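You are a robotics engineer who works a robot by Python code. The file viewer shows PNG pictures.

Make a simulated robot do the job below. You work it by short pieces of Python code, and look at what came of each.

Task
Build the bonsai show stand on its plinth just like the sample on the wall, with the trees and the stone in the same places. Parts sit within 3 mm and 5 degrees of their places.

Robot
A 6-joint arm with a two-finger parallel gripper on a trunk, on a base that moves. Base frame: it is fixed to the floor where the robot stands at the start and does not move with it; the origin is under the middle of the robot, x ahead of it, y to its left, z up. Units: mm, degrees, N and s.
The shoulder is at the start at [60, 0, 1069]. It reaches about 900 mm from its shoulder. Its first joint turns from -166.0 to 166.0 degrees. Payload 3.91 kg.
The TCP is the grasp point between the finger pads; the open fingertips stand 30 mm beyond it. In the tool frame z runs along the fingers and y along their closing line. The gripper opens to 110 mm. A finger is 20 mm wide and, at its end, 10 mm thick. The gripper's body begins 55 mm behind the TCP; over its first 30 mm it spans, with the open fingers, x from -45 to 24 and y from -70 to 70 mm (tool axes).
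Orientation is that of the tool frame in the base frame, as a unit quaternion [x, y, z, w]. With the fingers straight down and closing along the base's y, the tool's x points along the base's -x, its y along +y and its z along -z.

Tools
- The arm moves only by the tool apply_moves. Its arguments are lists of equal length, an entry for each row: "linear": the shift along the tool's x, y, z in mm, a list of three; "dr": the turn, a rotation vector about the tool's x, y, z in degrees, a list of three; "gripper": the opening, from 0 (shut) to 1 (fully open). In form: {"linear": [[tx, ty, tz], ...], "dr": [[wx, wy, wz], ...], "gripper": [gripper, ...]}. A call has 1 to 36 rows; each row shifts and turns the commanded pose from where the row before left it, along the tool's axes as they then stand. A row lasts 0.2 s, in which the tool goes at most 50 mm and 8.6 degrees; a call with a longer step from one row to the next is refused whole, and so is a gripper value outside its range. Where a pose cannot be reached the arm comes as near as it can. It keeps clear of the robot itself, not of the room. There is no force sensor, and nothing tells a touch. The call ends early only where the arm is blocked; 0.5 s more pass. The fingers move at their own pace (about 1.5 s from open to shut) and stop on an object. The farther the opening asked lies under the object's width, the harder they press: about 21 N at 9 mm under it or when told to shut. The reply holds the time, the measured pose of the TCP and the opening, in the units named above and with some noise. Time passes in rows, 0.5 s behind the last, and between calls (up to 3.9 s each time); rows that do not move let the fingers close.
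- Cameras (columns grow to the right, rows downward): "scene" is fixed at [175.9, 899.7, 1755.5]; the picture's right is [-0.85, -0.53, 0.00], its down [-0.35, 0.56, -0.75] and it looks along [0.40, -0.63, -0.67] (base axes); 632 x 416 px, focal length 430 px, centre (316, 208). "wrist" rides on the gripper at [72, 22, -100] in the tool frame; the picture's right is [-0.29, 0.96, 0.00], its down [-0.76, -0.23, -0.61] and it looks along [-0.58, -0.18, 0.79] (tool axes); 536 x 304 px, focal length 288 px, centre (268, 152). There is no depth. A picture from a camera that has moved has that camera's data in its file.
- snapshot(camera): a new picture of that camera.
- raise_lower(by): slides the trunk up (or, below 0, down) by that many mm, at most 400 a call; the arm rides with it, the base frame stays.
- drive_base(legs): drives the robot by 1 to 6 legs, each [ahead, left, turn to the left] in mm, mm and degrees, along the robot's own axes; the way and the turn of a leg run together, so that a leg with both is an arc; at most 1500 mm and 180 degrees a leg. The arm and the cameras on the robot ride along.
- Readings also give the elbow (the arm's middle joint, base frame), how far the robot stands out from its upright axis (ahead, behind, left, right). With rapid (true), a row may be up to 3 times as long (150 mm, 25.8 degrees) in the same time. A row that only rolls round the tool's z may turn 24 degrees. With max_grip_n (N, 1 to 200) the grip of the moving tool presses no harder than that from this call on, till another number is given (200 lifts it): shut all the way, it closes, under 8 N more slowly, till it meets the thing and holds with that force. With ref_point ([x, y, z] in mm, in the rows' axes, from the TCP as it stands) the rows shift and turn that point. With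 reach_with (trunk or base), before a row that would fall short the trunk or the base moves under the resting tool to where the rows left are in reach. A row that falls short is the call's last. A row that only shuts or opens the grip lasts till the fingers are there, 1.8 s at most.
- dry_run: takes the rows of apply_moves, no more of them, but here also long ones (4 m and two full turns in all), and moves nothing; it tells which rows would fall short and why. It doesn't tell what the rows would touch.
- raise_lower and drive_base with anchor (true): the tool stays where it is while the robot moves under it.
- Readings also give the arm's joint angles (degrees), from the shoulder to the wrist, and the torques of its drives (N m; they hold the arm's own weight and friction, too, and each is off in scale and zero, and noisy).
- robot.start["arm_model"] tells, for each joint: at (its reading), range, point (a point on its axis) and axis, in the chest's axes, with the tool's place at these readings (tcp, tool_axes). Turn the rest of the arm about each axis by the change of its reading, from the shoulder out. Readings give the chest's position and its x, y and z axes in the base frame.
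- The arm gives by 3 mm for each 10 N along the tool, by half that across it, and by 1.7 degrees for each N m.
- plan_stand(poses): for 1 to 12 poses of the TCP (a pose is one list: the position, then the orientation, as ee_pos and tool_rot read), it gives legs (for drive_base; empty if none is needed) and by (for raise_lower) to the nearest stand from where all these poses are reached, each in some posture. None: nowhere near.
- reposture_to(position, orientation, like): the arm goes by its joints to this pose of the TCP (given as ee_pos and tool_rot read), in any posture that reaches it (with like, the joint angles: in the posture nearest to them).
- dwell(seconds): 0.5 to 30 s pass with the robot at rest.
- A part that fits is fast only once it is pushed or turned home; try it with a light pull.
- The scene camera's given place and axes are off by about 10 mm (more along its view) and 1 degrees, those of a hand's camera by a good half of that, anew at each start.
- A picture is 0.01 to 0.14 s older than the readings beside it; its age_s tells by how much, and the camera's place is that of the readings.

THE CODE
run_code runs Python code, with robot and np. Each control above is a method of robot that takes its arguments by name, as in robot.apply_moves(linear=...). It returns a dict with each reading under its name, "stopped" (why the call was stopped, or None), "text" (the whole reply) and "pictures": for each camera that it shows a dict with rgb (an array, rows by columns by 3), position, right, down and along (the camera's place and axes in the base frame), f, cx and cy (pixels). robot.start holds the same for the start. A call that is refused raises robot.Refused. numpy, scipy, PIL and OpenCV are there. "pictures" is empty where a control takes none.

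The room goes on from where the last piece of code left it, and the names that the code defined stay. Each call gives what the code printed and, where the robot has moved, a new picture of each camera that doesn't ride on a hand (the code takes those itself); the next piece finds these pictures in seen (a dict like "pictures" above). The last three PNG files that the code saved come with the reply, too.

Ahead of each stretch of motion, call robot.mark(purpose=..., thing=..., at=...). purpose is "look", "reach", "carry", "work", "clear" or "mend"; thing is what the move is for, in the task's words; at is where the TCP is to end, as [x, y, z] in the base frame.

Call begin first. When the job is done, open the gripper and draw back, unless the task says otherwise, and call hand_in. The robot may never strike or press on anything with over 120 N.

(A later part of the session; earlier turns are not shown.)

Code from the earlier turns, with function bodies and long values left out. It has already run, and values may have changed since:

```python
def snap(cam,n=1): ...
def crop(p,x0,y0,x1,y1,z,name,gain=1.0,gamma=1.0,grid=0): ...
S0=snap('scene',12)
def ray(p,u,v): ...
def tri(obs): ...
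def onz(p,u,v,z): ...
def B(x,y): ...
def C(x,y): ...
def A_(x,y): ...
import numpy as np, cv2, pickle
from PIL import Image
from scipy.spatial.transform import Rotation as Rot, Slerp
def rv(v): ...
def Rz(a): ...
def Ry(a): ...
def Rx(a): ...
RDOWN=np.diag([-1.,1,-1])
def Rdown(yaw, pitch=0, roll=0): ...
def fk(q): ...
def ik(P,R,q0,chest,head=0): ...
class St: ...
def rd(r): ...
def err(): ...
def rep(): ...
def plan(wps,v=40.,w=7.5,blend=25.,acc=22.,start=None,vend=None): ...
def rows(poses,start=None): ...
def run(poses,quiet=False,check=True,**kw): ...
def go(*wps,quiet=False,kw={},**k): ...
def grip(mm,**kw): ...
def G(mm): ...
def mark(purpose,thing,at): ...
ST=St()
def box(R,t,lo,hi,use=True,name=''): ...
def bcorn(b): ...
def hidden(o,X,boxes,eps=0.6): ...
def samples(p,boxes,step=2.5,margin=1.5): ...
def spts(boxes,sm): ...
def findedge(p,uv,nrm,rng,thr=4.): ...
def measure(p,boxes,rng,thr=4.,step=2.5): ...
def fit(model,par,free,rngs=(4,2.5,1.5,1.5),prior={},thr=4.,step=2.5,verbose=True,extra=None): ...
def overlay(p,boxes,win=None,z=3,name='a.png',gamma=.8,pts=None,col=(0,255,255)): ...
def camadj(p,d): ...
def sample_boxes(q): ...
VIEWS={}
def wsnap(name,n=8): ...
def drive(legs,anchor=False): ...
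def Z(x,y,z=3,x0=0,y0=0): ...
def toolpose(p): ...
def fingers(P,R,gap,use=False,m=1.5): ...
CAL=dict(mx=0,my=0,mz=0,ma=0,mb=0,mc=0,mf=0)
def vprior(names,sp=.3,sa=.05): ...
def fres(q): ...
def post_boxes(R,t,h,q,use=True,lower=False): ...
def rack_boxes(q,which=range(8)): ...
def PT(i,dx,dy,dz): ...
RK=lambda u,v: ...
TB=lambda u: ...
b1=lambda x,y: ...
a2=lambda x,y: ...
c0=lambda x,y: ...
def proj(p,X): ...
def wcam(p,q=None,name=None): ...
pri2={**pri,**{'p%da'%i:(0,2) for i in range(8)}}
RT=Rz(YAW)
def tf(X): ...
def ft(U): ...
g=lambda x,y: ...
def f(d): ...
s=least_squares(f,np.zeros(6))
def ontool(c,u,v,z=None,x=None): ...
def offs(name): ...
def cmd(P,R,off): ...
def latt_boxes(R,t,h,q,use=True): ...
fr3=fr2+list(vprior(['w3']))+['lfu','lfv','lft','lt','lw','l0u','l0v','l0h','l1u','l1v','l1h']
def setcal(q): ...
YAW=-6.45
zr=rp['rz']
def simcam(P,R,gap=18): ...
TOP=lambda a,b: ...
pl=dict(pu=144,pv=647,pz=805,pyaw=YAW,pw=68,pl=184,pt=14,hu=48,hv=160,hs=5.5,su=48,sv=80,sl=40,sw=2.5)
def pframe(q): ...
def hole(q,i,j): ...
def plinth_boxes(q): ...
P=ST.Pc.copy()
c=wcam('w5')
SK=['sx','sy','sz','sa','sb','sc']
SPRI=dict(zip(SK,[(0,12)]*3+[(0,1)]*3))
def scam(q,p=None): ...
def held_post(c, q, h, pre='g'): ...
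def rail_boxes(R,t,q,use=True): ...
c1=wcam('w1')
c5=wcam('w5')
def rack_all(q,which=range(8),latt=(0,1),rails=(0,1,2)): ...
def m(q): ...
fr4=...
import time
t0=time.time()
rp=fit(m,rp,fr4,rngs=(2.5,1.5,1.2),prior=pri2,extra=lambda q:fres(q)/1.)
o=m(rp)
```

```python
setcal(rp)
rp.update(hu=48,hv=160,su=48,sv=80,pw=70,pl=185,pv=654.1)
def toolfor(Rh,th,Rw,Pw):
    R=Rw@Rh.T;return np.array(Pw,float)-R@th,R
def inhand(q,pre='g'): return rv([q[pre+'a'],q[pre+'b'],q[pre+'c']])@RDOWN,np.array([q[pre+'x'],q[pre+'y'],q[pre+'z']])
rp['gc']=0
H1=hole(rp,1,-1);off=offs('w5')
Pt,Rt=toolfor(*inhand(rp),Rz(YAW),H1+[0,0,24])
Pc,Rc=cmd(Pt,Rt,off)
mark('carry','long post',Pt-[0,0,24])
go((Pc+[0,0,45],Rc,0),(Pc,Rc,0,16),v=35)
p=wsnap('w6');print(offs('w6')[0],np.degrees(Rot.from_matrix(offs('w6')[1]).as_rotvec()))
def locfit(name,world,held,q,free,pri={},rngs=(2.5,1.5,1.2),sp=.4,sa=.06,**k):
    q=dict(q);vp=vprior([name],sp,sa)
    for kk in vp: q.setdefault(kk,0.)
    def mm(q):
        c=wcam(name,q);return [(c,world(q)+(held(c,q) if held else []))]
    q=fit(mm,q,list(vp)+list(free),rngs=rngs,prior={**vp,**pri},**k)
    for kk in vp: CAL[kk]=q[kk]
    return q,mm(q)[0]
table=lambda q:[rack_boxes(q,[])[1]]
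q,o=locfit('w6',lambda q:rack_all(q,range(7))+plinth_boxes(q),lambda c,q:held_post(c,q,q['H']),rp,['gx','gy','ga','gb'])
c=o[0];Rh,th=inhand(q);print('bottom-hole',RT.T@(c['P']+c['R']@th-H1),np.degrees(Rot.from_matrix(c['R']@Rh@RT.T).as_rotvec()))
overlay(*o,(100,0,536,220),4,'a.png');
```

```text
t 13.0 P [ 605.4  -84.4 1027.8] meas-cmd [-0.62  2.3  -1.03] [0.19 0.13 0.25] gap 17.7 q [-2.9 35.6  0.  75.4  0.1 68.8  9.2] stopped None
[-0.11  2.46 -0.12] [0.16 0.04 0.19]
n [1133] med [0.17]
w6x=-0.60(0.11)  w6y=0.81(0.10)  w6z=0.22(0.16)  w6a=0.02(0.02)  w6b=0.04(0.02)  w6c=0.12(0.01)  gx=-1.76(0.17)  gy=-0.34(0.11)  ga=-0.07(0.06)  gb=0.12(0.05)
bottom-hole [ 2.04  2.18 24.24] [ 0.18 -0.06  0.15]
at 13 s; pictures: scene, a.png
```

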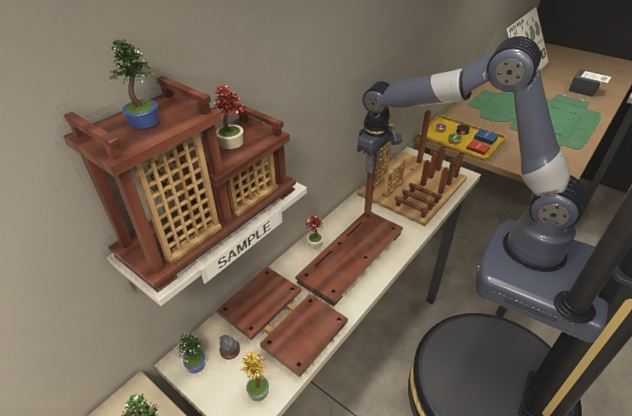

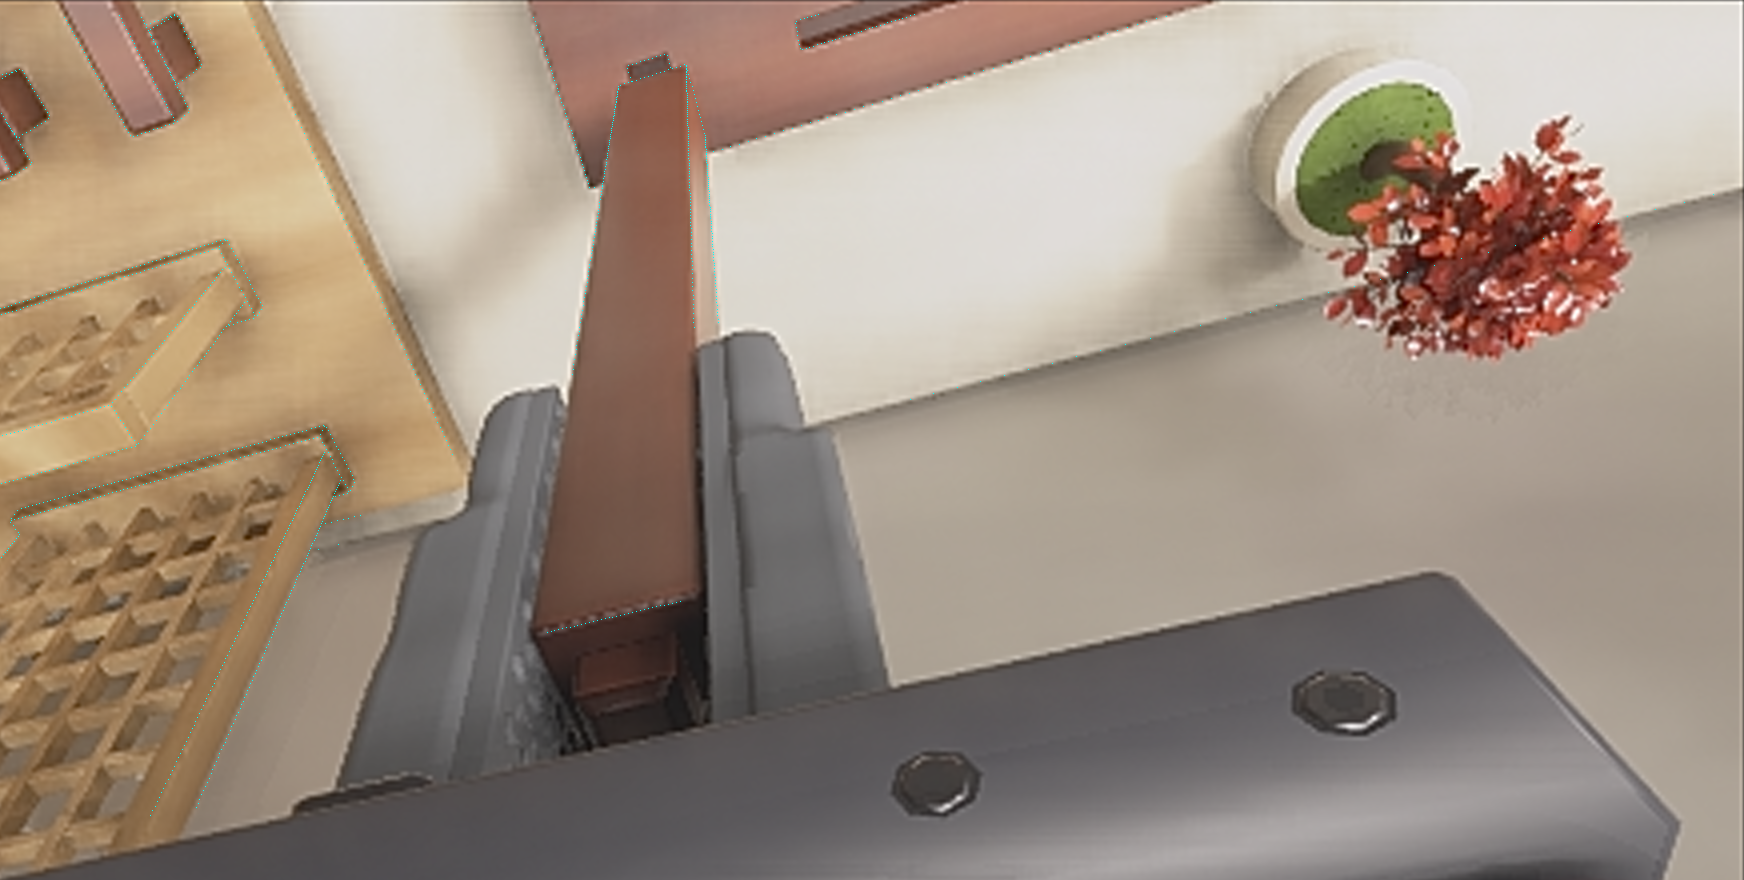

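```python
def correct(c,Rh,th,Rw,Pw,rot=True):
    """new commanded pose so that the held part goes from its measured pose to (Rw,Pw)"""
    Pt,Rt=toolfor(Rh,th,Rw,Pw)
    if not rot: Rt=c['R'];Pt=np.array(Pw,float)-Rt@th
    return ST.Pc+(Pt-c['P']),Rt@c['R'].T@ST.Rc
Pc,Rc=correct(c,Rh,th,RT,H1+[0,0,12],rot=False)
go((Pc,Rc,0),v=8)
p=wsnap('w7');print(offs('w7')[0],np.degrees(Rot.from_matrix(offs('w7')[1]).as_rotvec()))
q,o=locfit('w7',lambda q:rack_all(q,range(7))+plinth_boxes(q),lambda c,q:held_post(c,q,q['H']),q,['gx','gy','ga','gb'])
c=o[0];Rh,th=inhand(q);print('bottom-hole',RT.T@(c['P']+c['R']@th-H1),np.degrees(Rot.from_matrix(c['R']@Rh@RT.T).as_rotvec()))
overlay(*o,(200,0,360,80),10,'a.png');
```

```text
t 13.8 P [ 603.5  -86.6 1017.5] meas-cmd [-0.24  2.04  0.91] [0.19 0.13 0.25] gap 17.7 q [-2.5 36.2  0.  76.5  0.1 67.1  8.9] stopped None
[0.35 1.54 0.43] [0.12 0.12 0.23]
n [1152] med [0.16]
w7x=0.01(0.11)  w7y=0.90(0.10)  w7z=0.91(0.16)  w7a=0.05(0.03)  w7b=-0.06(0.02)  w7c=0.09(0.01)  gx=-0.86(0.17)  gy=-0.08(0.11)  ga=-0.13(0.06)  gb=0.36(0.06)
bottom-hole [ 0.32 -0.49 13.24] [0.25 0.16 0.17]
at 14 s; pictures: scene, a.png
```

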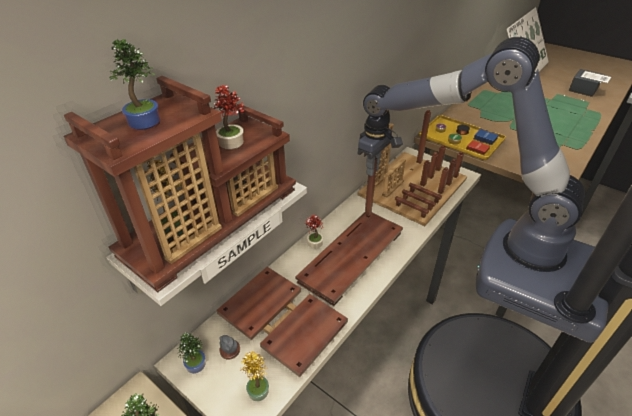

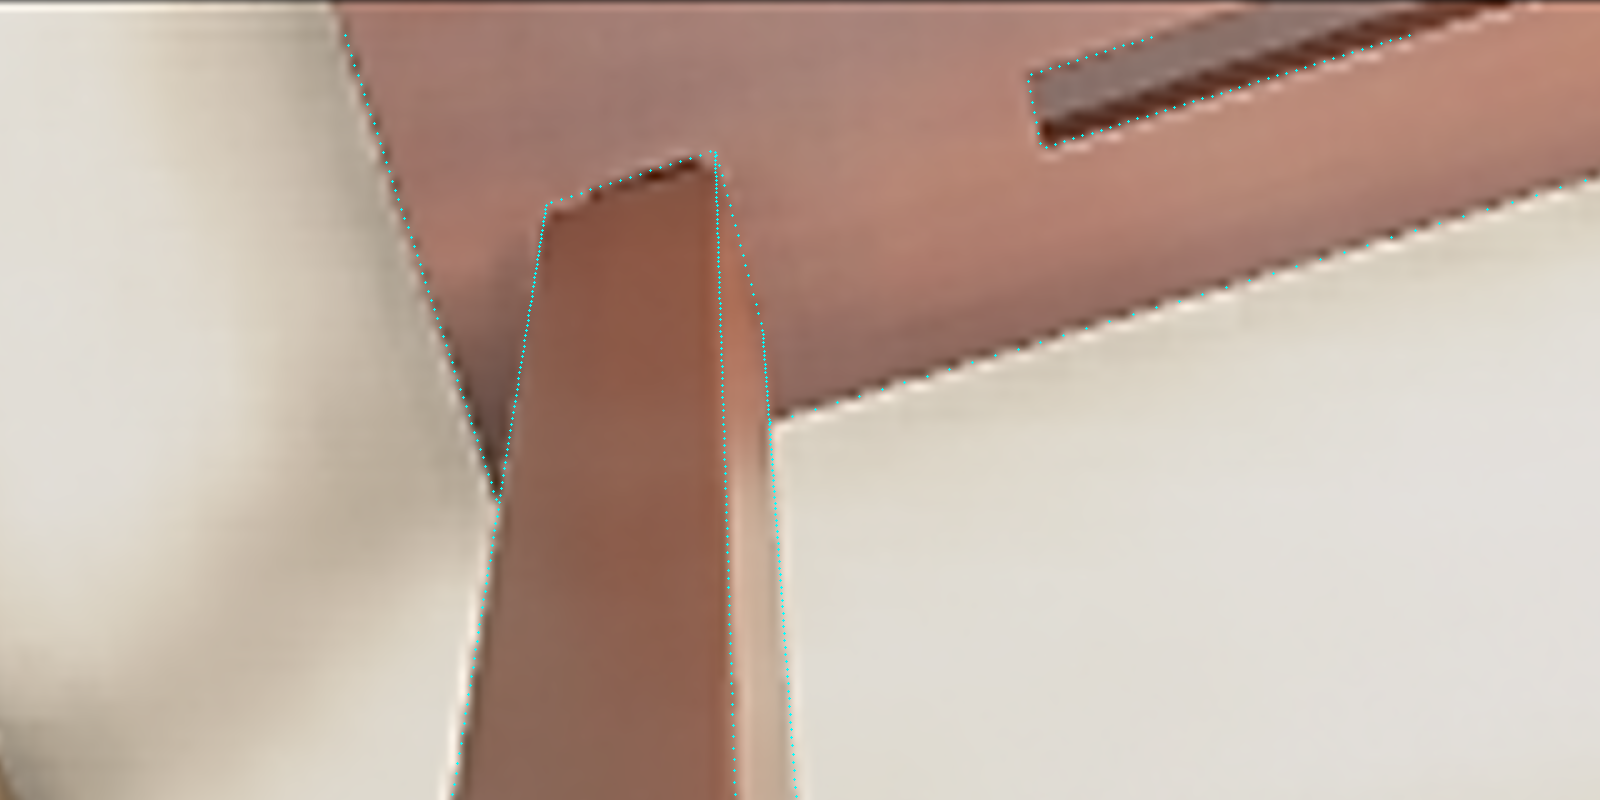

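```python
Rh,th=inhand(rp);print(RT.T@(c['P']+c['R']@th-H1))
Pc,Rc=correct(c,Rh,th,RT,H1+[0,0,0],rot=False)
mark('work','long post',Pc)
print(ST.last['joint torques'])
go((Pc+[0,0,8],Rc,0),(Pc-[0,0,2],Rc,0),v=5,blend=2)
print(ST.last['joint torques'])
p=wsnap('w8');print(offs('w8')[0],np.degrees(Rot.from_matrix(offs('w8')[1]).as_rotvec()))
q,o=locfit('w8',lambda q:rack_all(q,range(7))+plinth_boxes(q),lambda c,q:held_post(c,q,q['H']),rp,['gx','gy','gz','ga','gb'])
c=o[0];Rh,th=inhand(q);print('bottom-hole',RT.T@(c['P']+c['R']@th-H1),np.degrees(Rot.from_matrix(c['R']@Rh@RT.T).as_rotvec()))
overlay(*o,(160,0,400,200),6,'a.png');
```

```text
[ 1.3  -0.61 13.24]
[-0.1, -15.97, -0.15, -6.02, 0.08, 0.1, 0.0]
t 14.8 P [ 602.4  -86.7 1005.1] meas-cmd [-0.12  1.2   3.75] [0.19 0.01 0.25] gap 17.7 q [-2.7 36.8  0.  77.8  0.1 65.2  9. ] stopped None
[-0.27, -11.41, 0.02, -3.64, 0.19, -0.19, -0.08]
[0.17 1.26 3.93] [ 0.11 -0.05  0.2 ]
n [1201] med [0.17]
w8x=-0.69(0.10)  w8y=1.31(0.10)  w8z=1.13(0.16)  w8a=0.03(0.03)  w8b=0.02(0.02)  w8c=0.10(0.01)  gx=-1.53(0.19)  gy=-0.34(0.12)  gz=198.65(0.78)  ga=0.04(0.09)  gb=-0.06(0.12)
bottom-hole [-0.88 -0.22  3.06] [-0.   -0.33  0.15]
at 15 s; pictures: scene, a.png
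```

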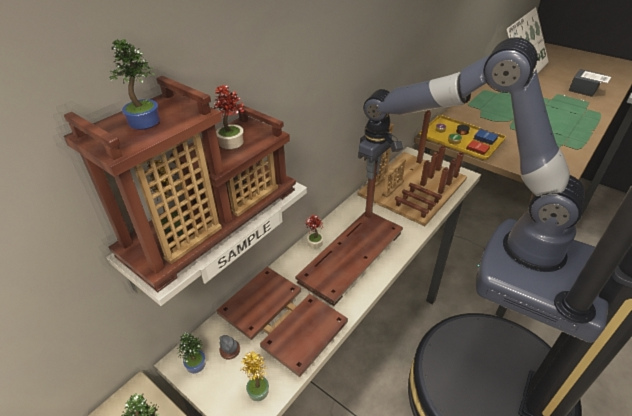

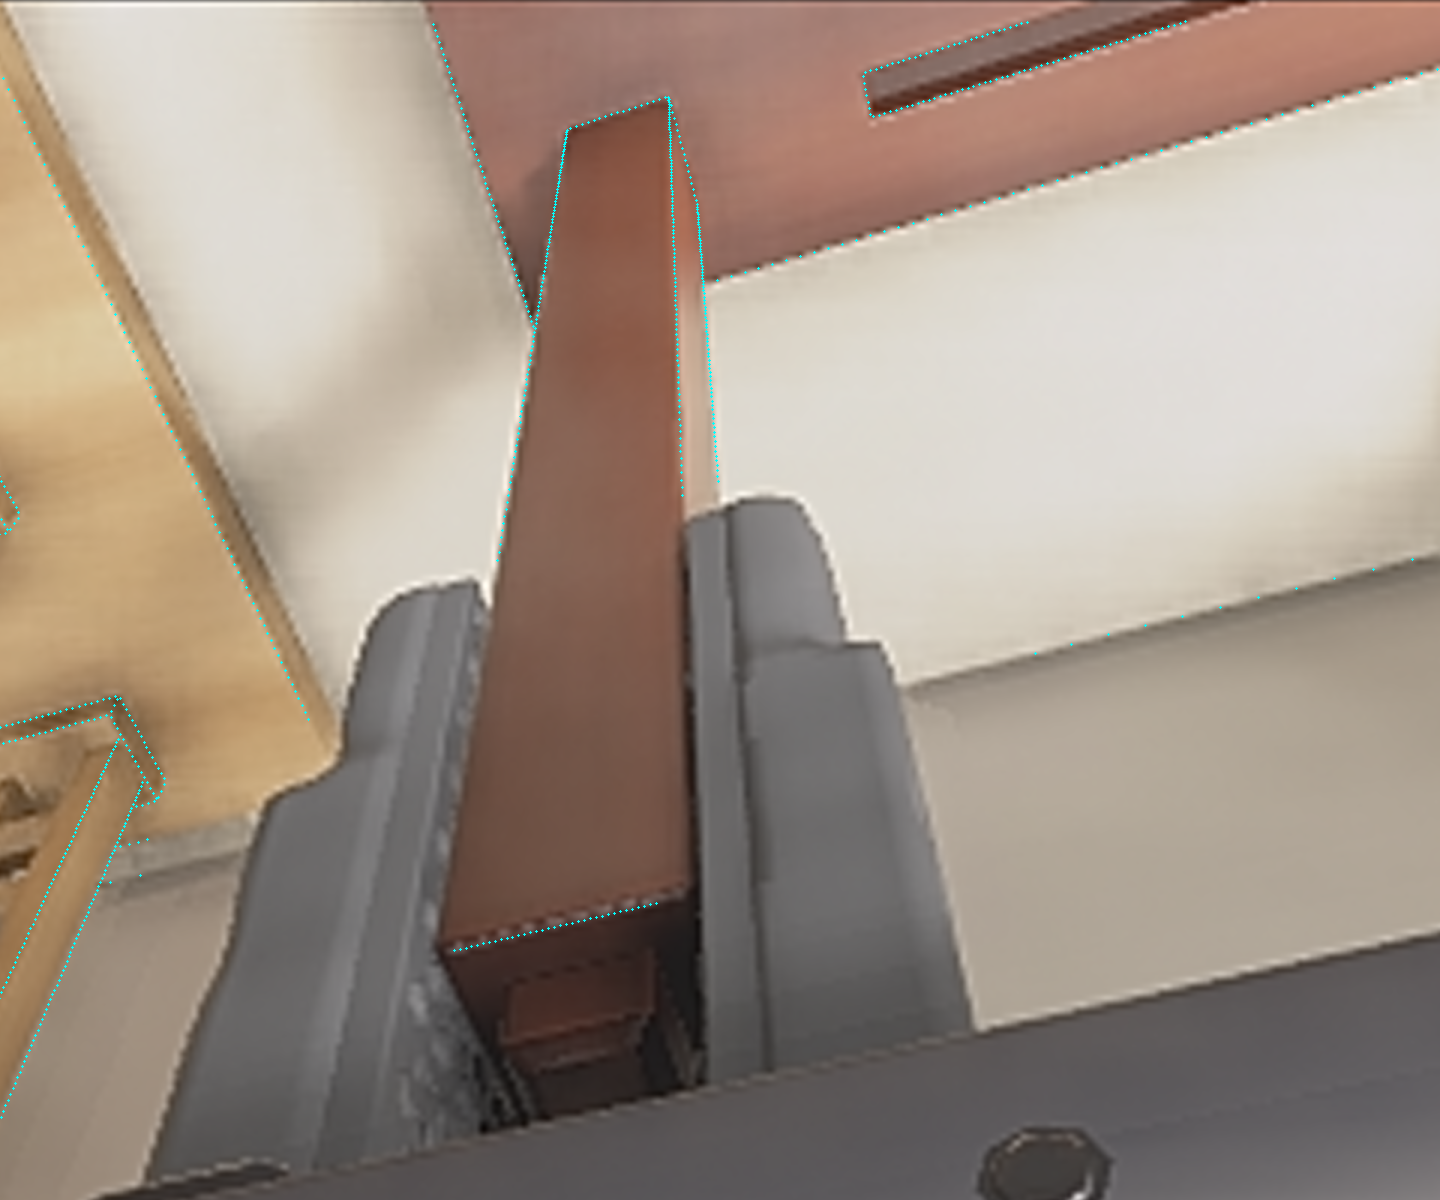

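```python
P=ST.Pc.copy()
go((P-[0,0,3],None,0),v=3);print(ST.last['joint torques']);p=wsnap('w9');print(toolpose(p)[0])
go((P+[0,0,7],None,0),v=5);print(ST.last['joint torques']);p=wsnap('w10');print(toolpose(p)[0])
for n in['w9','w10']:
    q,o=locfit(n,lambda q:rack_all(q,range(7))+plinth_boxes(q),lambda c,q:held_post(c,q,q['H']),rp,['gx','gy','ga','gb'])
    c=o[0];Rh,th=inhand(q);print('bottom-hole',RT.T@(c['P']+c['R']@th-H1),np.degrees(Rot.from_matrix(c['R']@Rh@RT.T).as_rotvec()))
Image.fromarray(np.hstack([crop(VIEWS[n],200,0,330,200,4,None,gamma=.8) for n in['w8','w9','w10']])).save('a.png')
```

```text
t 15.5 P [ 603.5  -86.8 1005.7] meas-cmd [0.98 1.1  7.35] [0.3  0.01 0.25] gap 17.8 q [-2.5 37.   0.  77.5  0.2 65.3  8.8] stopped None
[-0.51, -8.78, -0.44, -2.21, -0.05, -0.19, -0.02]
[ 603.84  -87.26 1005.59]
t 16.6 P [ 600.8  -85.6 1008.9] meas-cmd [-1.72  2.3   0.55] [ 0.18 -0.1   0.25] gap 17.8 q [-2.7 36.3  0.  77.9  0.  65.4  9.1] stopped None
[-0.28, -14.99, -0.11, -5.39, 0.24, 0.51, -0.11]
[ 601.67  -86.22 1008.81]
n [1196] med [0.16]
w9x=-1.11(0.10)  w9y=1.29(0.10)  w9z=0.80(0.16)  w9a=0.02(0.03)  w9b=-0.03(0.02)  w9c=0.08(0.01)  gx=-0.97(0.17)  gy=-0.33(0.12)  ga=-0.10(0.06)  gb=0.36(0.06)
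bottom-hole [-0.76 -0.19  1.7 ] [0.35 0.09 0.17]
n [1189] med [0.18]
w10x=-0.46(0.10)  w10y=0.86(0.10)  w10z=1.28(0.16)  w10a=-0.03(0.03)  w10b=-0.04(0.02)  w10c=0.14(0.01)  gx=-1.58(0.18)  gy=-0.33(0.12)  ga=-0.09(0.07)  gb=0.19(0.06)
bottom-hole [-0.82 -0.27  5.42] [ 0.14 -0.32  0.15]
at 17 s; pictures: scene, a.png
```

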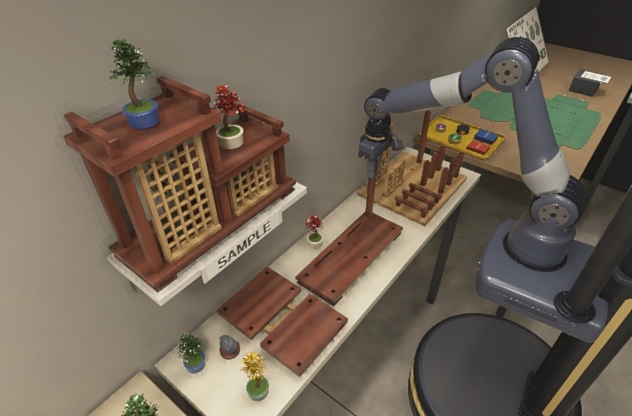

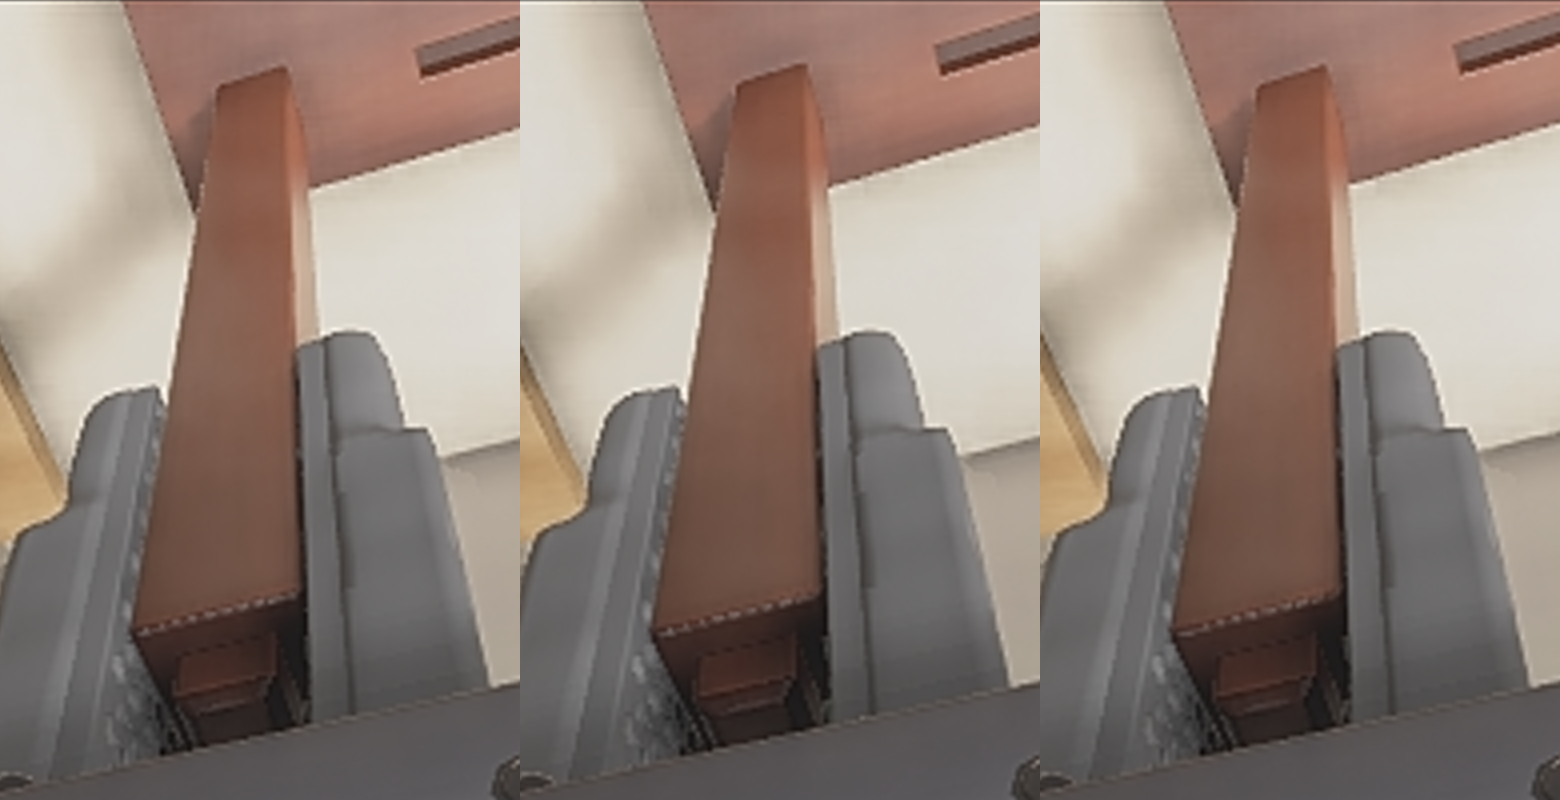

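```python
go((P+[0,0,2],None,0),(P+[-2.2,0,-9],None,0),v=5,blend=1);print(ST.last['joint torques']);p=wsnap('w11');print(toolpose(p)[0])
for n in['w11']:
    q,o=locfit(n,lambda q:rack_all(q,range(7))+plinth_boxes(q),lambda c,q:held_post(c,q,q['H']),rp,['gx','gy','ga','gb'])
    c=o[0];Rh,th=inhand(q);print('bottom-hole',RT.T@(c['P']+c['R']@th-H1),np.degrees(Rot.from_matrix(c['R']@Rh@RT.T).as_rotvec()))
Image.fromarray(np.hstack([crop(VIEWS[n],200,0,330,200,4,None,gamma=.8) for n in['w8','w9','w11']])).save('a.png')
```

```text
t 17.8 P [ 599.3  -87.4 1000.1] meas-cmd [-1.02  0.5   7.75] [ 0.29 -0.22  0.25] gap 17.7 q [-2.6 36.9  0.  78.9  0.1 63.7  8.9] stopped None
[-0.01, -6.77, 0.12, -1.09, 0.08, 0.31, -0.04]
[599.92 -87.56 999.95]
n [1210] med [0.17]
w11x=-0.90(0.10)  w11y=1.72(0.10)  w11z=0.80(0.16)  w11a=0.04(0.03)  w11b=-0.07(0.02)  w11c=0.09(0.01)  gx=-2.72(0.78)  gy=0.04(0.29)  ga=-0.10(0.19)  gb=-0.20(0.44)
bottom-hole [-1.47 -0.15 -3.91] [ 0.24 -0.83  0.18]
at 18 s; pictures: scene, a.png
```

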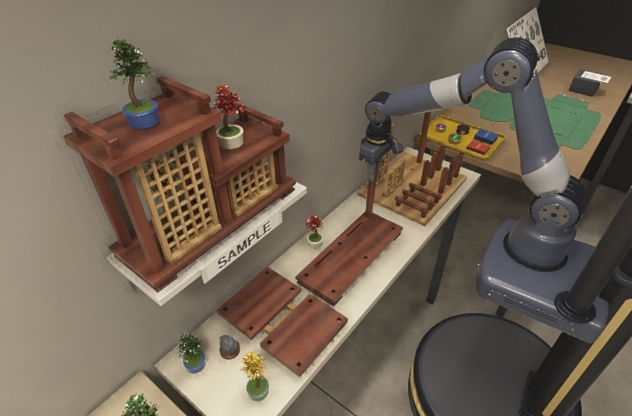

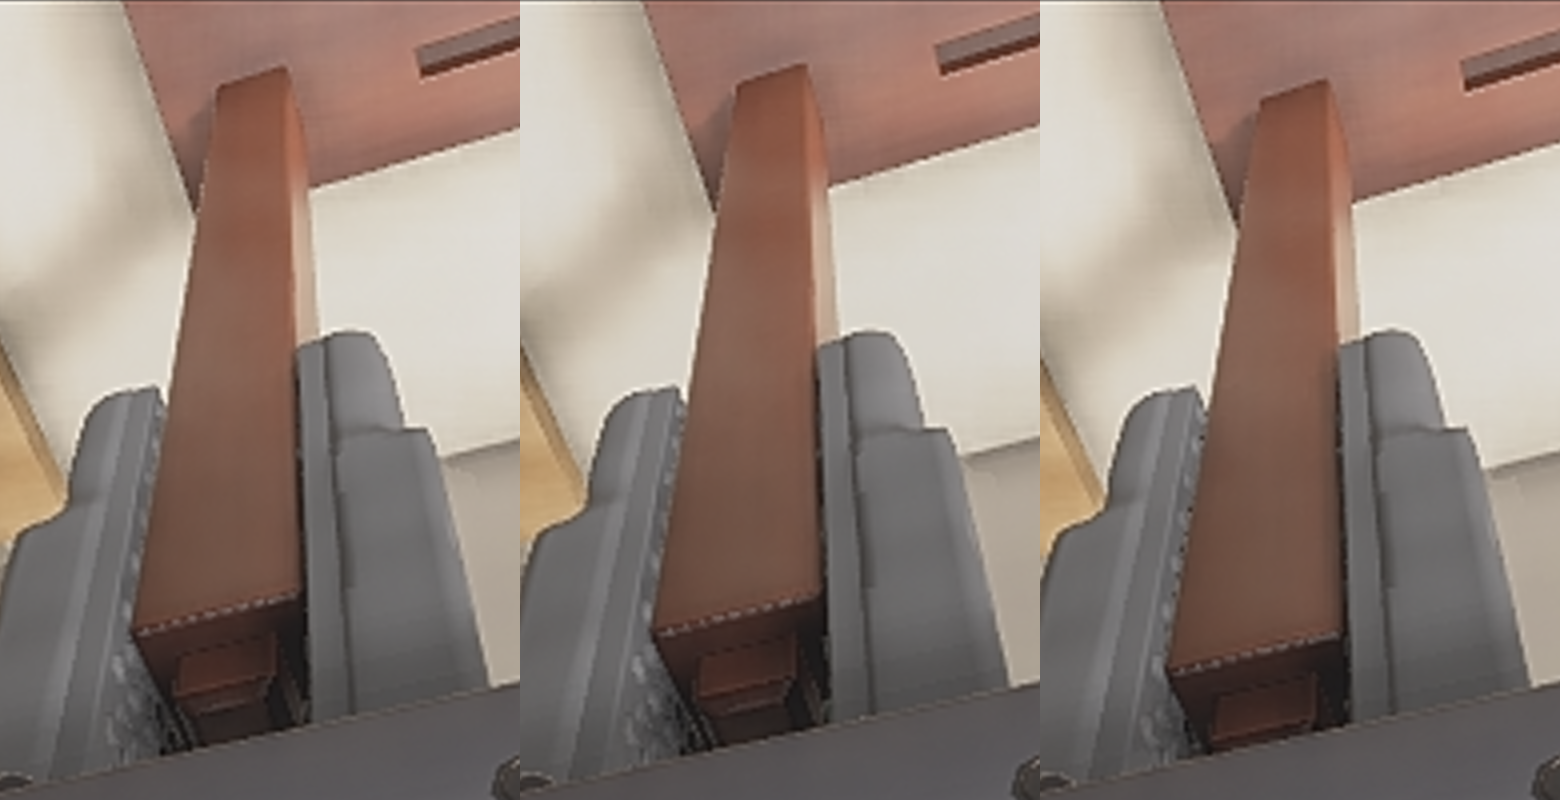

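```python
for n,gz in[('w4',200),('w8',200),('w9',200),('w10',200),('w11',195)]:
    q=dict(rp,gz=gz)
    q,o=locfit(n,lambda q:rack_all(q,range(7))+plinth_boxes(q),lambda c,q:held_post(c,q,q['H']),q,['gx','gy','gz','ga','gb'],pri={'gx':(-1.6,.3)})
    c=o[0];Rh,th=inhand(q);print(n,'bottom-hole',RT.T@(c['P']+c['R']@th-H1),np.degrees(Rot.from_matrix(c['R']@Rh@RT.T).as_rotvec()))
overlay(*o,(160,0,400,200),6,'a.png');
```

```text
n [865] med [0.13]
w4x=0.08(0.05)  w4y=-0.10(0.07)  w4z=-0.07(0.07)  w4a=-0.02(0.02)  w4b=0.01(0.02)  w4c=0.04(0.02)  gx=-1.51(0.16)  gy=-0.08(0.10)  gz=198.30(0.73)  ga=-0.04(0.08)  gb=-0.13(0.12)
w4 bottom-hole [  23.88 -339.58  -11.05] [-0.06  0.05  0.1 ]
n [1201] med [0.17]
w8x=-0.69(0.10)  w8y=1.31(0.10)  w8z=1.13(0.16)  w8a=0.03(0.03)  w8b=0.02(0.02)  w8c=0.10(0.01)  gx=-1.55(0.16)  gy=-0.35(0.12)  gz=198.71(0.74)  ga=0.04(0.09)  gb=-0.05(0.12)
w8 bottom-hole [-0.86 -0.22  3.01] [ 0.   -0.33  0.15]
n [1194] med [0.16]
w9x=-1.11(0.10)  w9y=1.29(0.10)  w9z=0.80(0.16)  w9a=0.02(0.03)  w9b=-0.03(0.02)  w9c=0.08(0.01)  gx=-1.04(0.16)  gy=-0.39(0.12)  gz=199.29(0.75)  ga=-0.01(0.09)  gb=0.21(0.12)
w9 bottom-hole [-0.7  -0.26  2.42] [ 0.24 -0.04  0.17]
n [1188] med [0.17]
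w10x=-0.46(0.10)  w10y=0.86(0.10)  w10z=1.28(0.16)  w10a=-0.03(0.03)  w10b=-0.04(0.02)  w10c=0.14(0.01)  gx=-1.41(0.16)  gy=-0.37(0.12)  gz=198.45(0.73)  ga=0.07(0.09)  gb=-0.04(0.12)
w10 bottom-hole [-1.   -0.31  6.97] [-0.04 -0.54  0.15]
n [1238] med [0.17]
w11x=-0.90(0.10)  w11y=1.72(0.10)  w11z=0.80(0.16)  w11a=0.04(0.03)  w11b=-0.07(0.02)  w11c=0.09(0.01)  gx=-1.98(0.24)  gy=0.14(0.12)  gz=193.81(0.88)  ga=-0.11(0.10)  gb=0.03(0.19)
w11 bottom-hole [-2.27 -0.07  2.27] [ 0.27 -0.6   0.18]
at 18 s; pictures: a.png
```

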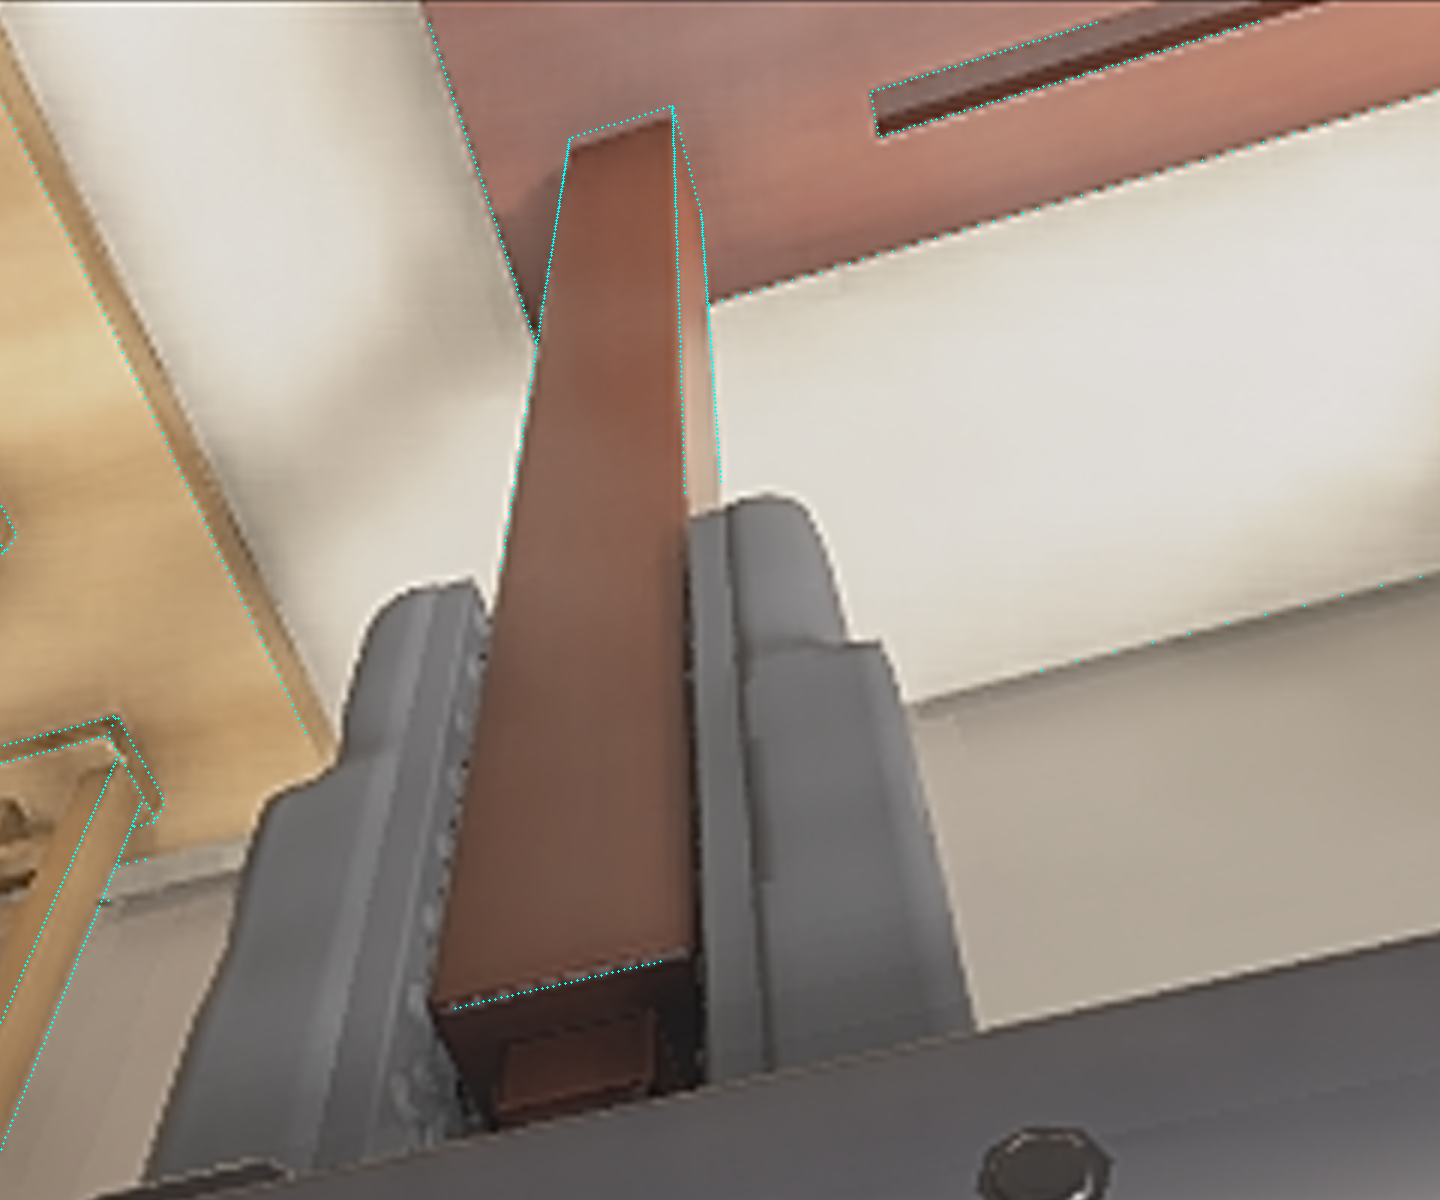

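```python
lib6=r'''
SCN=dict(rack=list(range(7)),latt=[0,1],rails=[0,1,2],placed=[])
def world(q):
    b=rack_all(q,SCN['rack'],SCN['latt'],SCN['rails'])+plinth_boxes(q)
    for f in SCN['placed']: b+=f(q)
    return b
def placed_post(i,j,hk,z0=0.):
    return lambda q: post_boxes(Rz(q['pyaw']),hole(q,i,j)+[0,0,z0],q[hk],q)
NV=[12]
def view(n=8):
    name='w%d'%NV[0];NV[0]+=1;wsnap(name,n);return name
def lastoff():
    return ST.P-ST.Pc,ST.R@ST.Rc.T
def dang(R): return np.degrees(Rot.from_matrix(R).as_rotvec())
'''
exec(lib6)
SCN['placed'].append(placed_post(1,-1,'H'))
mark('clear','long post',ST.P+[0,0,75])
P=ST.Pc.copy()
run([(P+[1.5,0,6],ST.Rc,0),(P+[1.5,0,6],ST.Rc,G(34))],quiet=True)
P=ST.Pc.copy()
tgt=np.array([rp['p6x'],rp['p6y'],rp['rz']+217+40]);off=(np.array([0,0.5,0]),offs('w7')[1])
Pc,Rc=cmd(tgt,Rdown(YAW),off)
mark('reach','long post',tgt-[0,0,58])
go((P+[0,0,85],None,G(36),30),(Pc+[0,0,35],Rc,G(36)),(Pc,Rc,G(36),22),blend=30)
n=view();q,o=locfit(n,world,None,rp,[]);c=o[0];print('tool-post',RT.T@(c['P']-tgt),dang(c['R']@Rdown(YAW).T))
overlay(*o,(100,0,536,220),4,'a.png');
```

```text
t 22.4 P [ 585.3 -487.3 1047.2] meas-cmd [ 0.25 -0.58 -1.32] [0.18 0.29 0.23] gap 35.9 q [ 38.7  52.7   0.   42.6  -0.2  84.8 -32. ] stopped None
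n [474] med [0.16]
w12x=1.27(0.09)  w12y=-0.17(0.07)  w12z=-0.15(0.16)  w12a=-0.01(0.02)  w12b=0.02(0.02)  w12c=-0.03(0.03)
tool-post [ 2.22 -1.48 -2.35] [-0.05  0.17 -0.24]
at 22 s; pictures: scene, a.png
```

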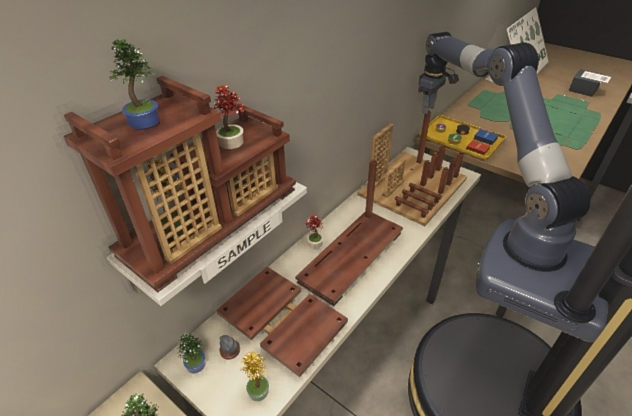

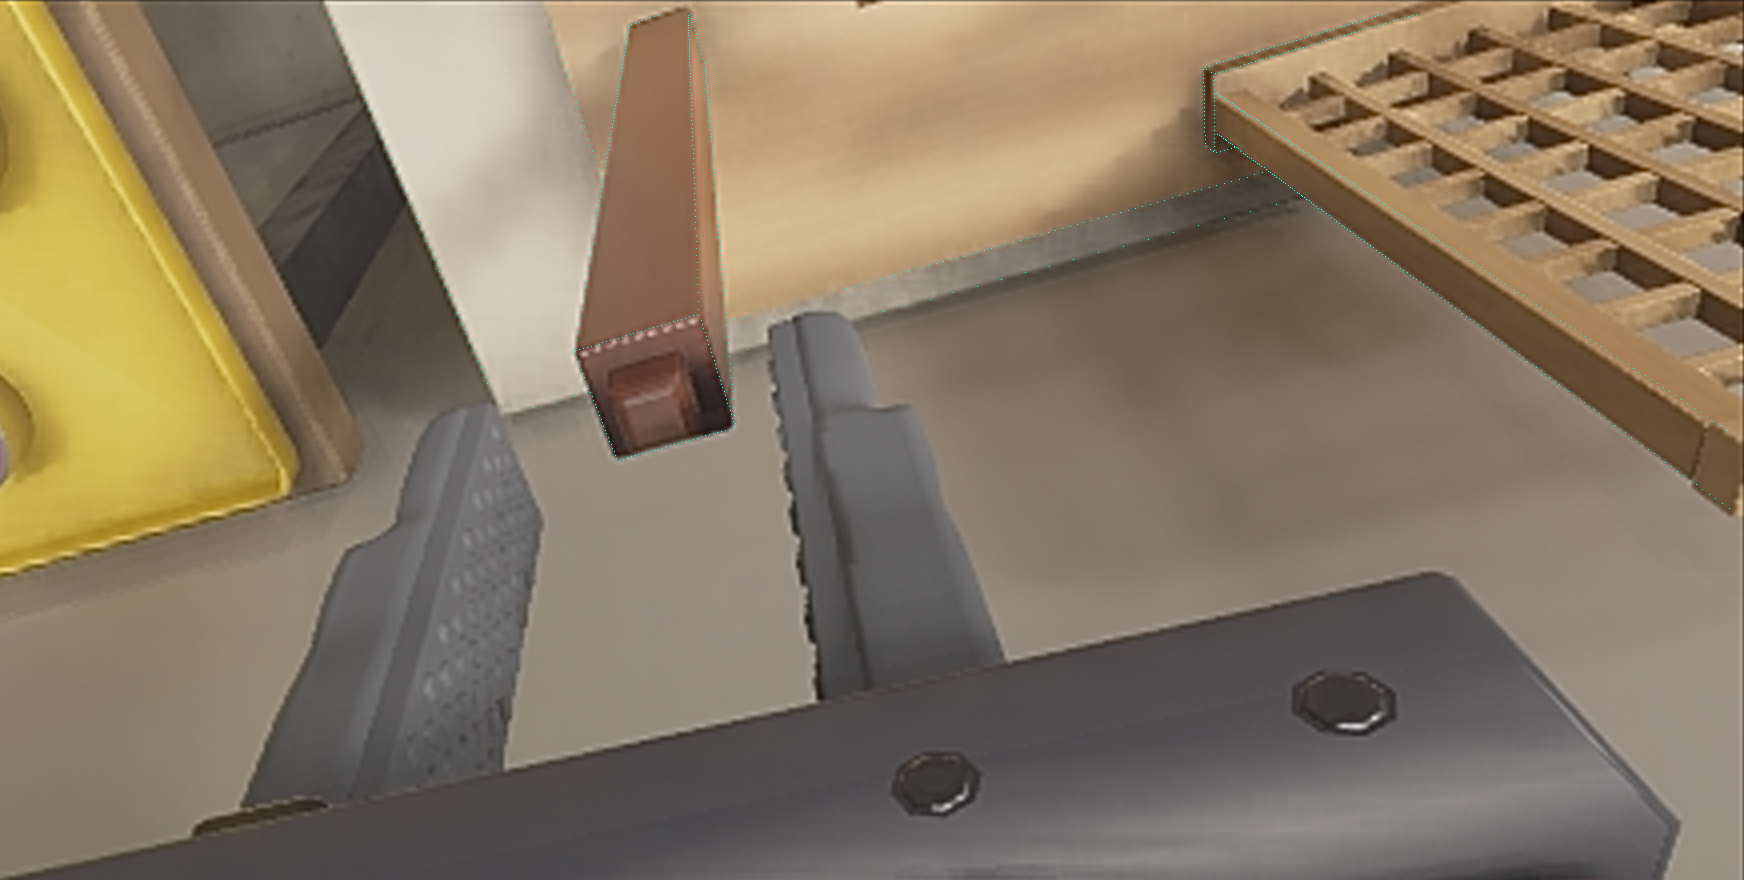

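```python
lib7=r'''
def descend_close(Pc,Rc,g=28,v=25,**kw):
    ps=plan([(Pc,Rc,G(g))],v=v);ps.append((Pc,Rc,0.));return run(ps,**kw)
def post_inhand(n,i,hk,Pw=None):
    c=wcam(n);Pw=np.array([rp['p%dx'%i],rp['p%dy'%i],rp['rz']]);th=c['R'].T@(Pw-c['P'])
    q=dict(rp,gx=th[0],gy=0,gz=th[2],ga=0,gb=0,gc=0)
    q,o=locfit(n,world,lambda c,q:held_post(c,q,q[hk]),q,['gx','gy','gz','ga','gb'],pri={'gz':(th[2],.3)},rngs=(3,2.5,1.5,1.2))
    return q,o
def hovercheck(q,hk,H,refit=True):
    n=view();q0=dict(q)
    q,o=locfit(n,world,lambda c,q:held_post(c,q,q[hk]),q,['gx','gy','ga','gb'],pri={k:(q0[k],s) for k,s in[('gx',.3),('gy',.3),('ga',.15),('gb',.15)]},rngs=(3,2.5,1.5,1.2))
    c=o[0];Rh,th=inhand(q);d=RT.T@(c['P']+c['R']@th-H);print('foot-hole',d,'tilt',dang(c['R']@Rh@RT.T))
    return q,o,d
'''
exec(lib7)
descend_close(ST.Pc+RT@[-1.1,0.2,0]+[0,0,-58],ST.Rc)
SCN['rack'].remove(6)
n=view();gq,o=post_inhand(n,6,'H');print(ST.gap)
overlay(*o,(160,0,400,200),4,'a.png')
H=hole(rp,-1,-1);Pt,Rt=toolfor(*inhand(gq),RT,H+[0,0,20]);off=(np.array([-0.3,2.,0.3]),offs('w7')[1]);Pc,Rc=cmd(Pt,Rt,off)
mark('carry','long post',Pt-[0,0,20])
P=ST.Pc.copy()
go((P+[0,0,22],None,0,14),(P+[0,0,135],None,0),(ft([110,330,1125]),Rc,0),(Pc+[0,0,60],Rc,0),(Pc,Rc,0,18),blend=45)
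gq,o,d=hovercheck(gq,'H',H)
overlay(*o,(100,0,536,220),4,'b.png');
```

```text
t 24.3 P [ 584.3 -486.3  989. ] meas-cmd [ 0.32  0.09 -1.52] [0.18 0.29 0.23] gap 17.8 q [ 38.7  55.1   0.   48.3  -0.2  76.6 -32. ] stopped None
n [555] med [0.12]
w13x=1.16(0.19)  w13y=-0.86(0.15)  w13z=-0.75(0.14)  w13a=0.02(0.04)  w13b=0.01(0.04)  w13c=-0.07(0.03)  gx=-0.11(0.16)  gy=0.19(0.10)  gz=197.33(0.28)  ga=-0.25(0.06)  gb=0.03(0.07)
17.8
t 28.7 P [ 508.2  -76.  1023.4] meas-cmd [-1.9   0.08  1.68] [ 0.07 -0.03  0.07] gap 0.3 q [-5.  22.9  0.  95.8 -0.4 61.1 11.9] stopped None
n [1475] med [0.15]
w14x=-0.28(0.13)  w14y=-0.03(0.08)  w14z=-0.24(0.13)  w14a=-0.07(0.02)  w14b=-0.04(0.03)  w14c=0.06(0.01)  gx=0.21(0.18)  gy=0.23(0.16)  ga=-0.28(0.12)  gb=0.01(0.14)
foot-hole [-0.69 -2.56 20.17] tilt [-0.12 -0.31 -0.22]
at 29 s; pictures: scene, a.png, b.png
```

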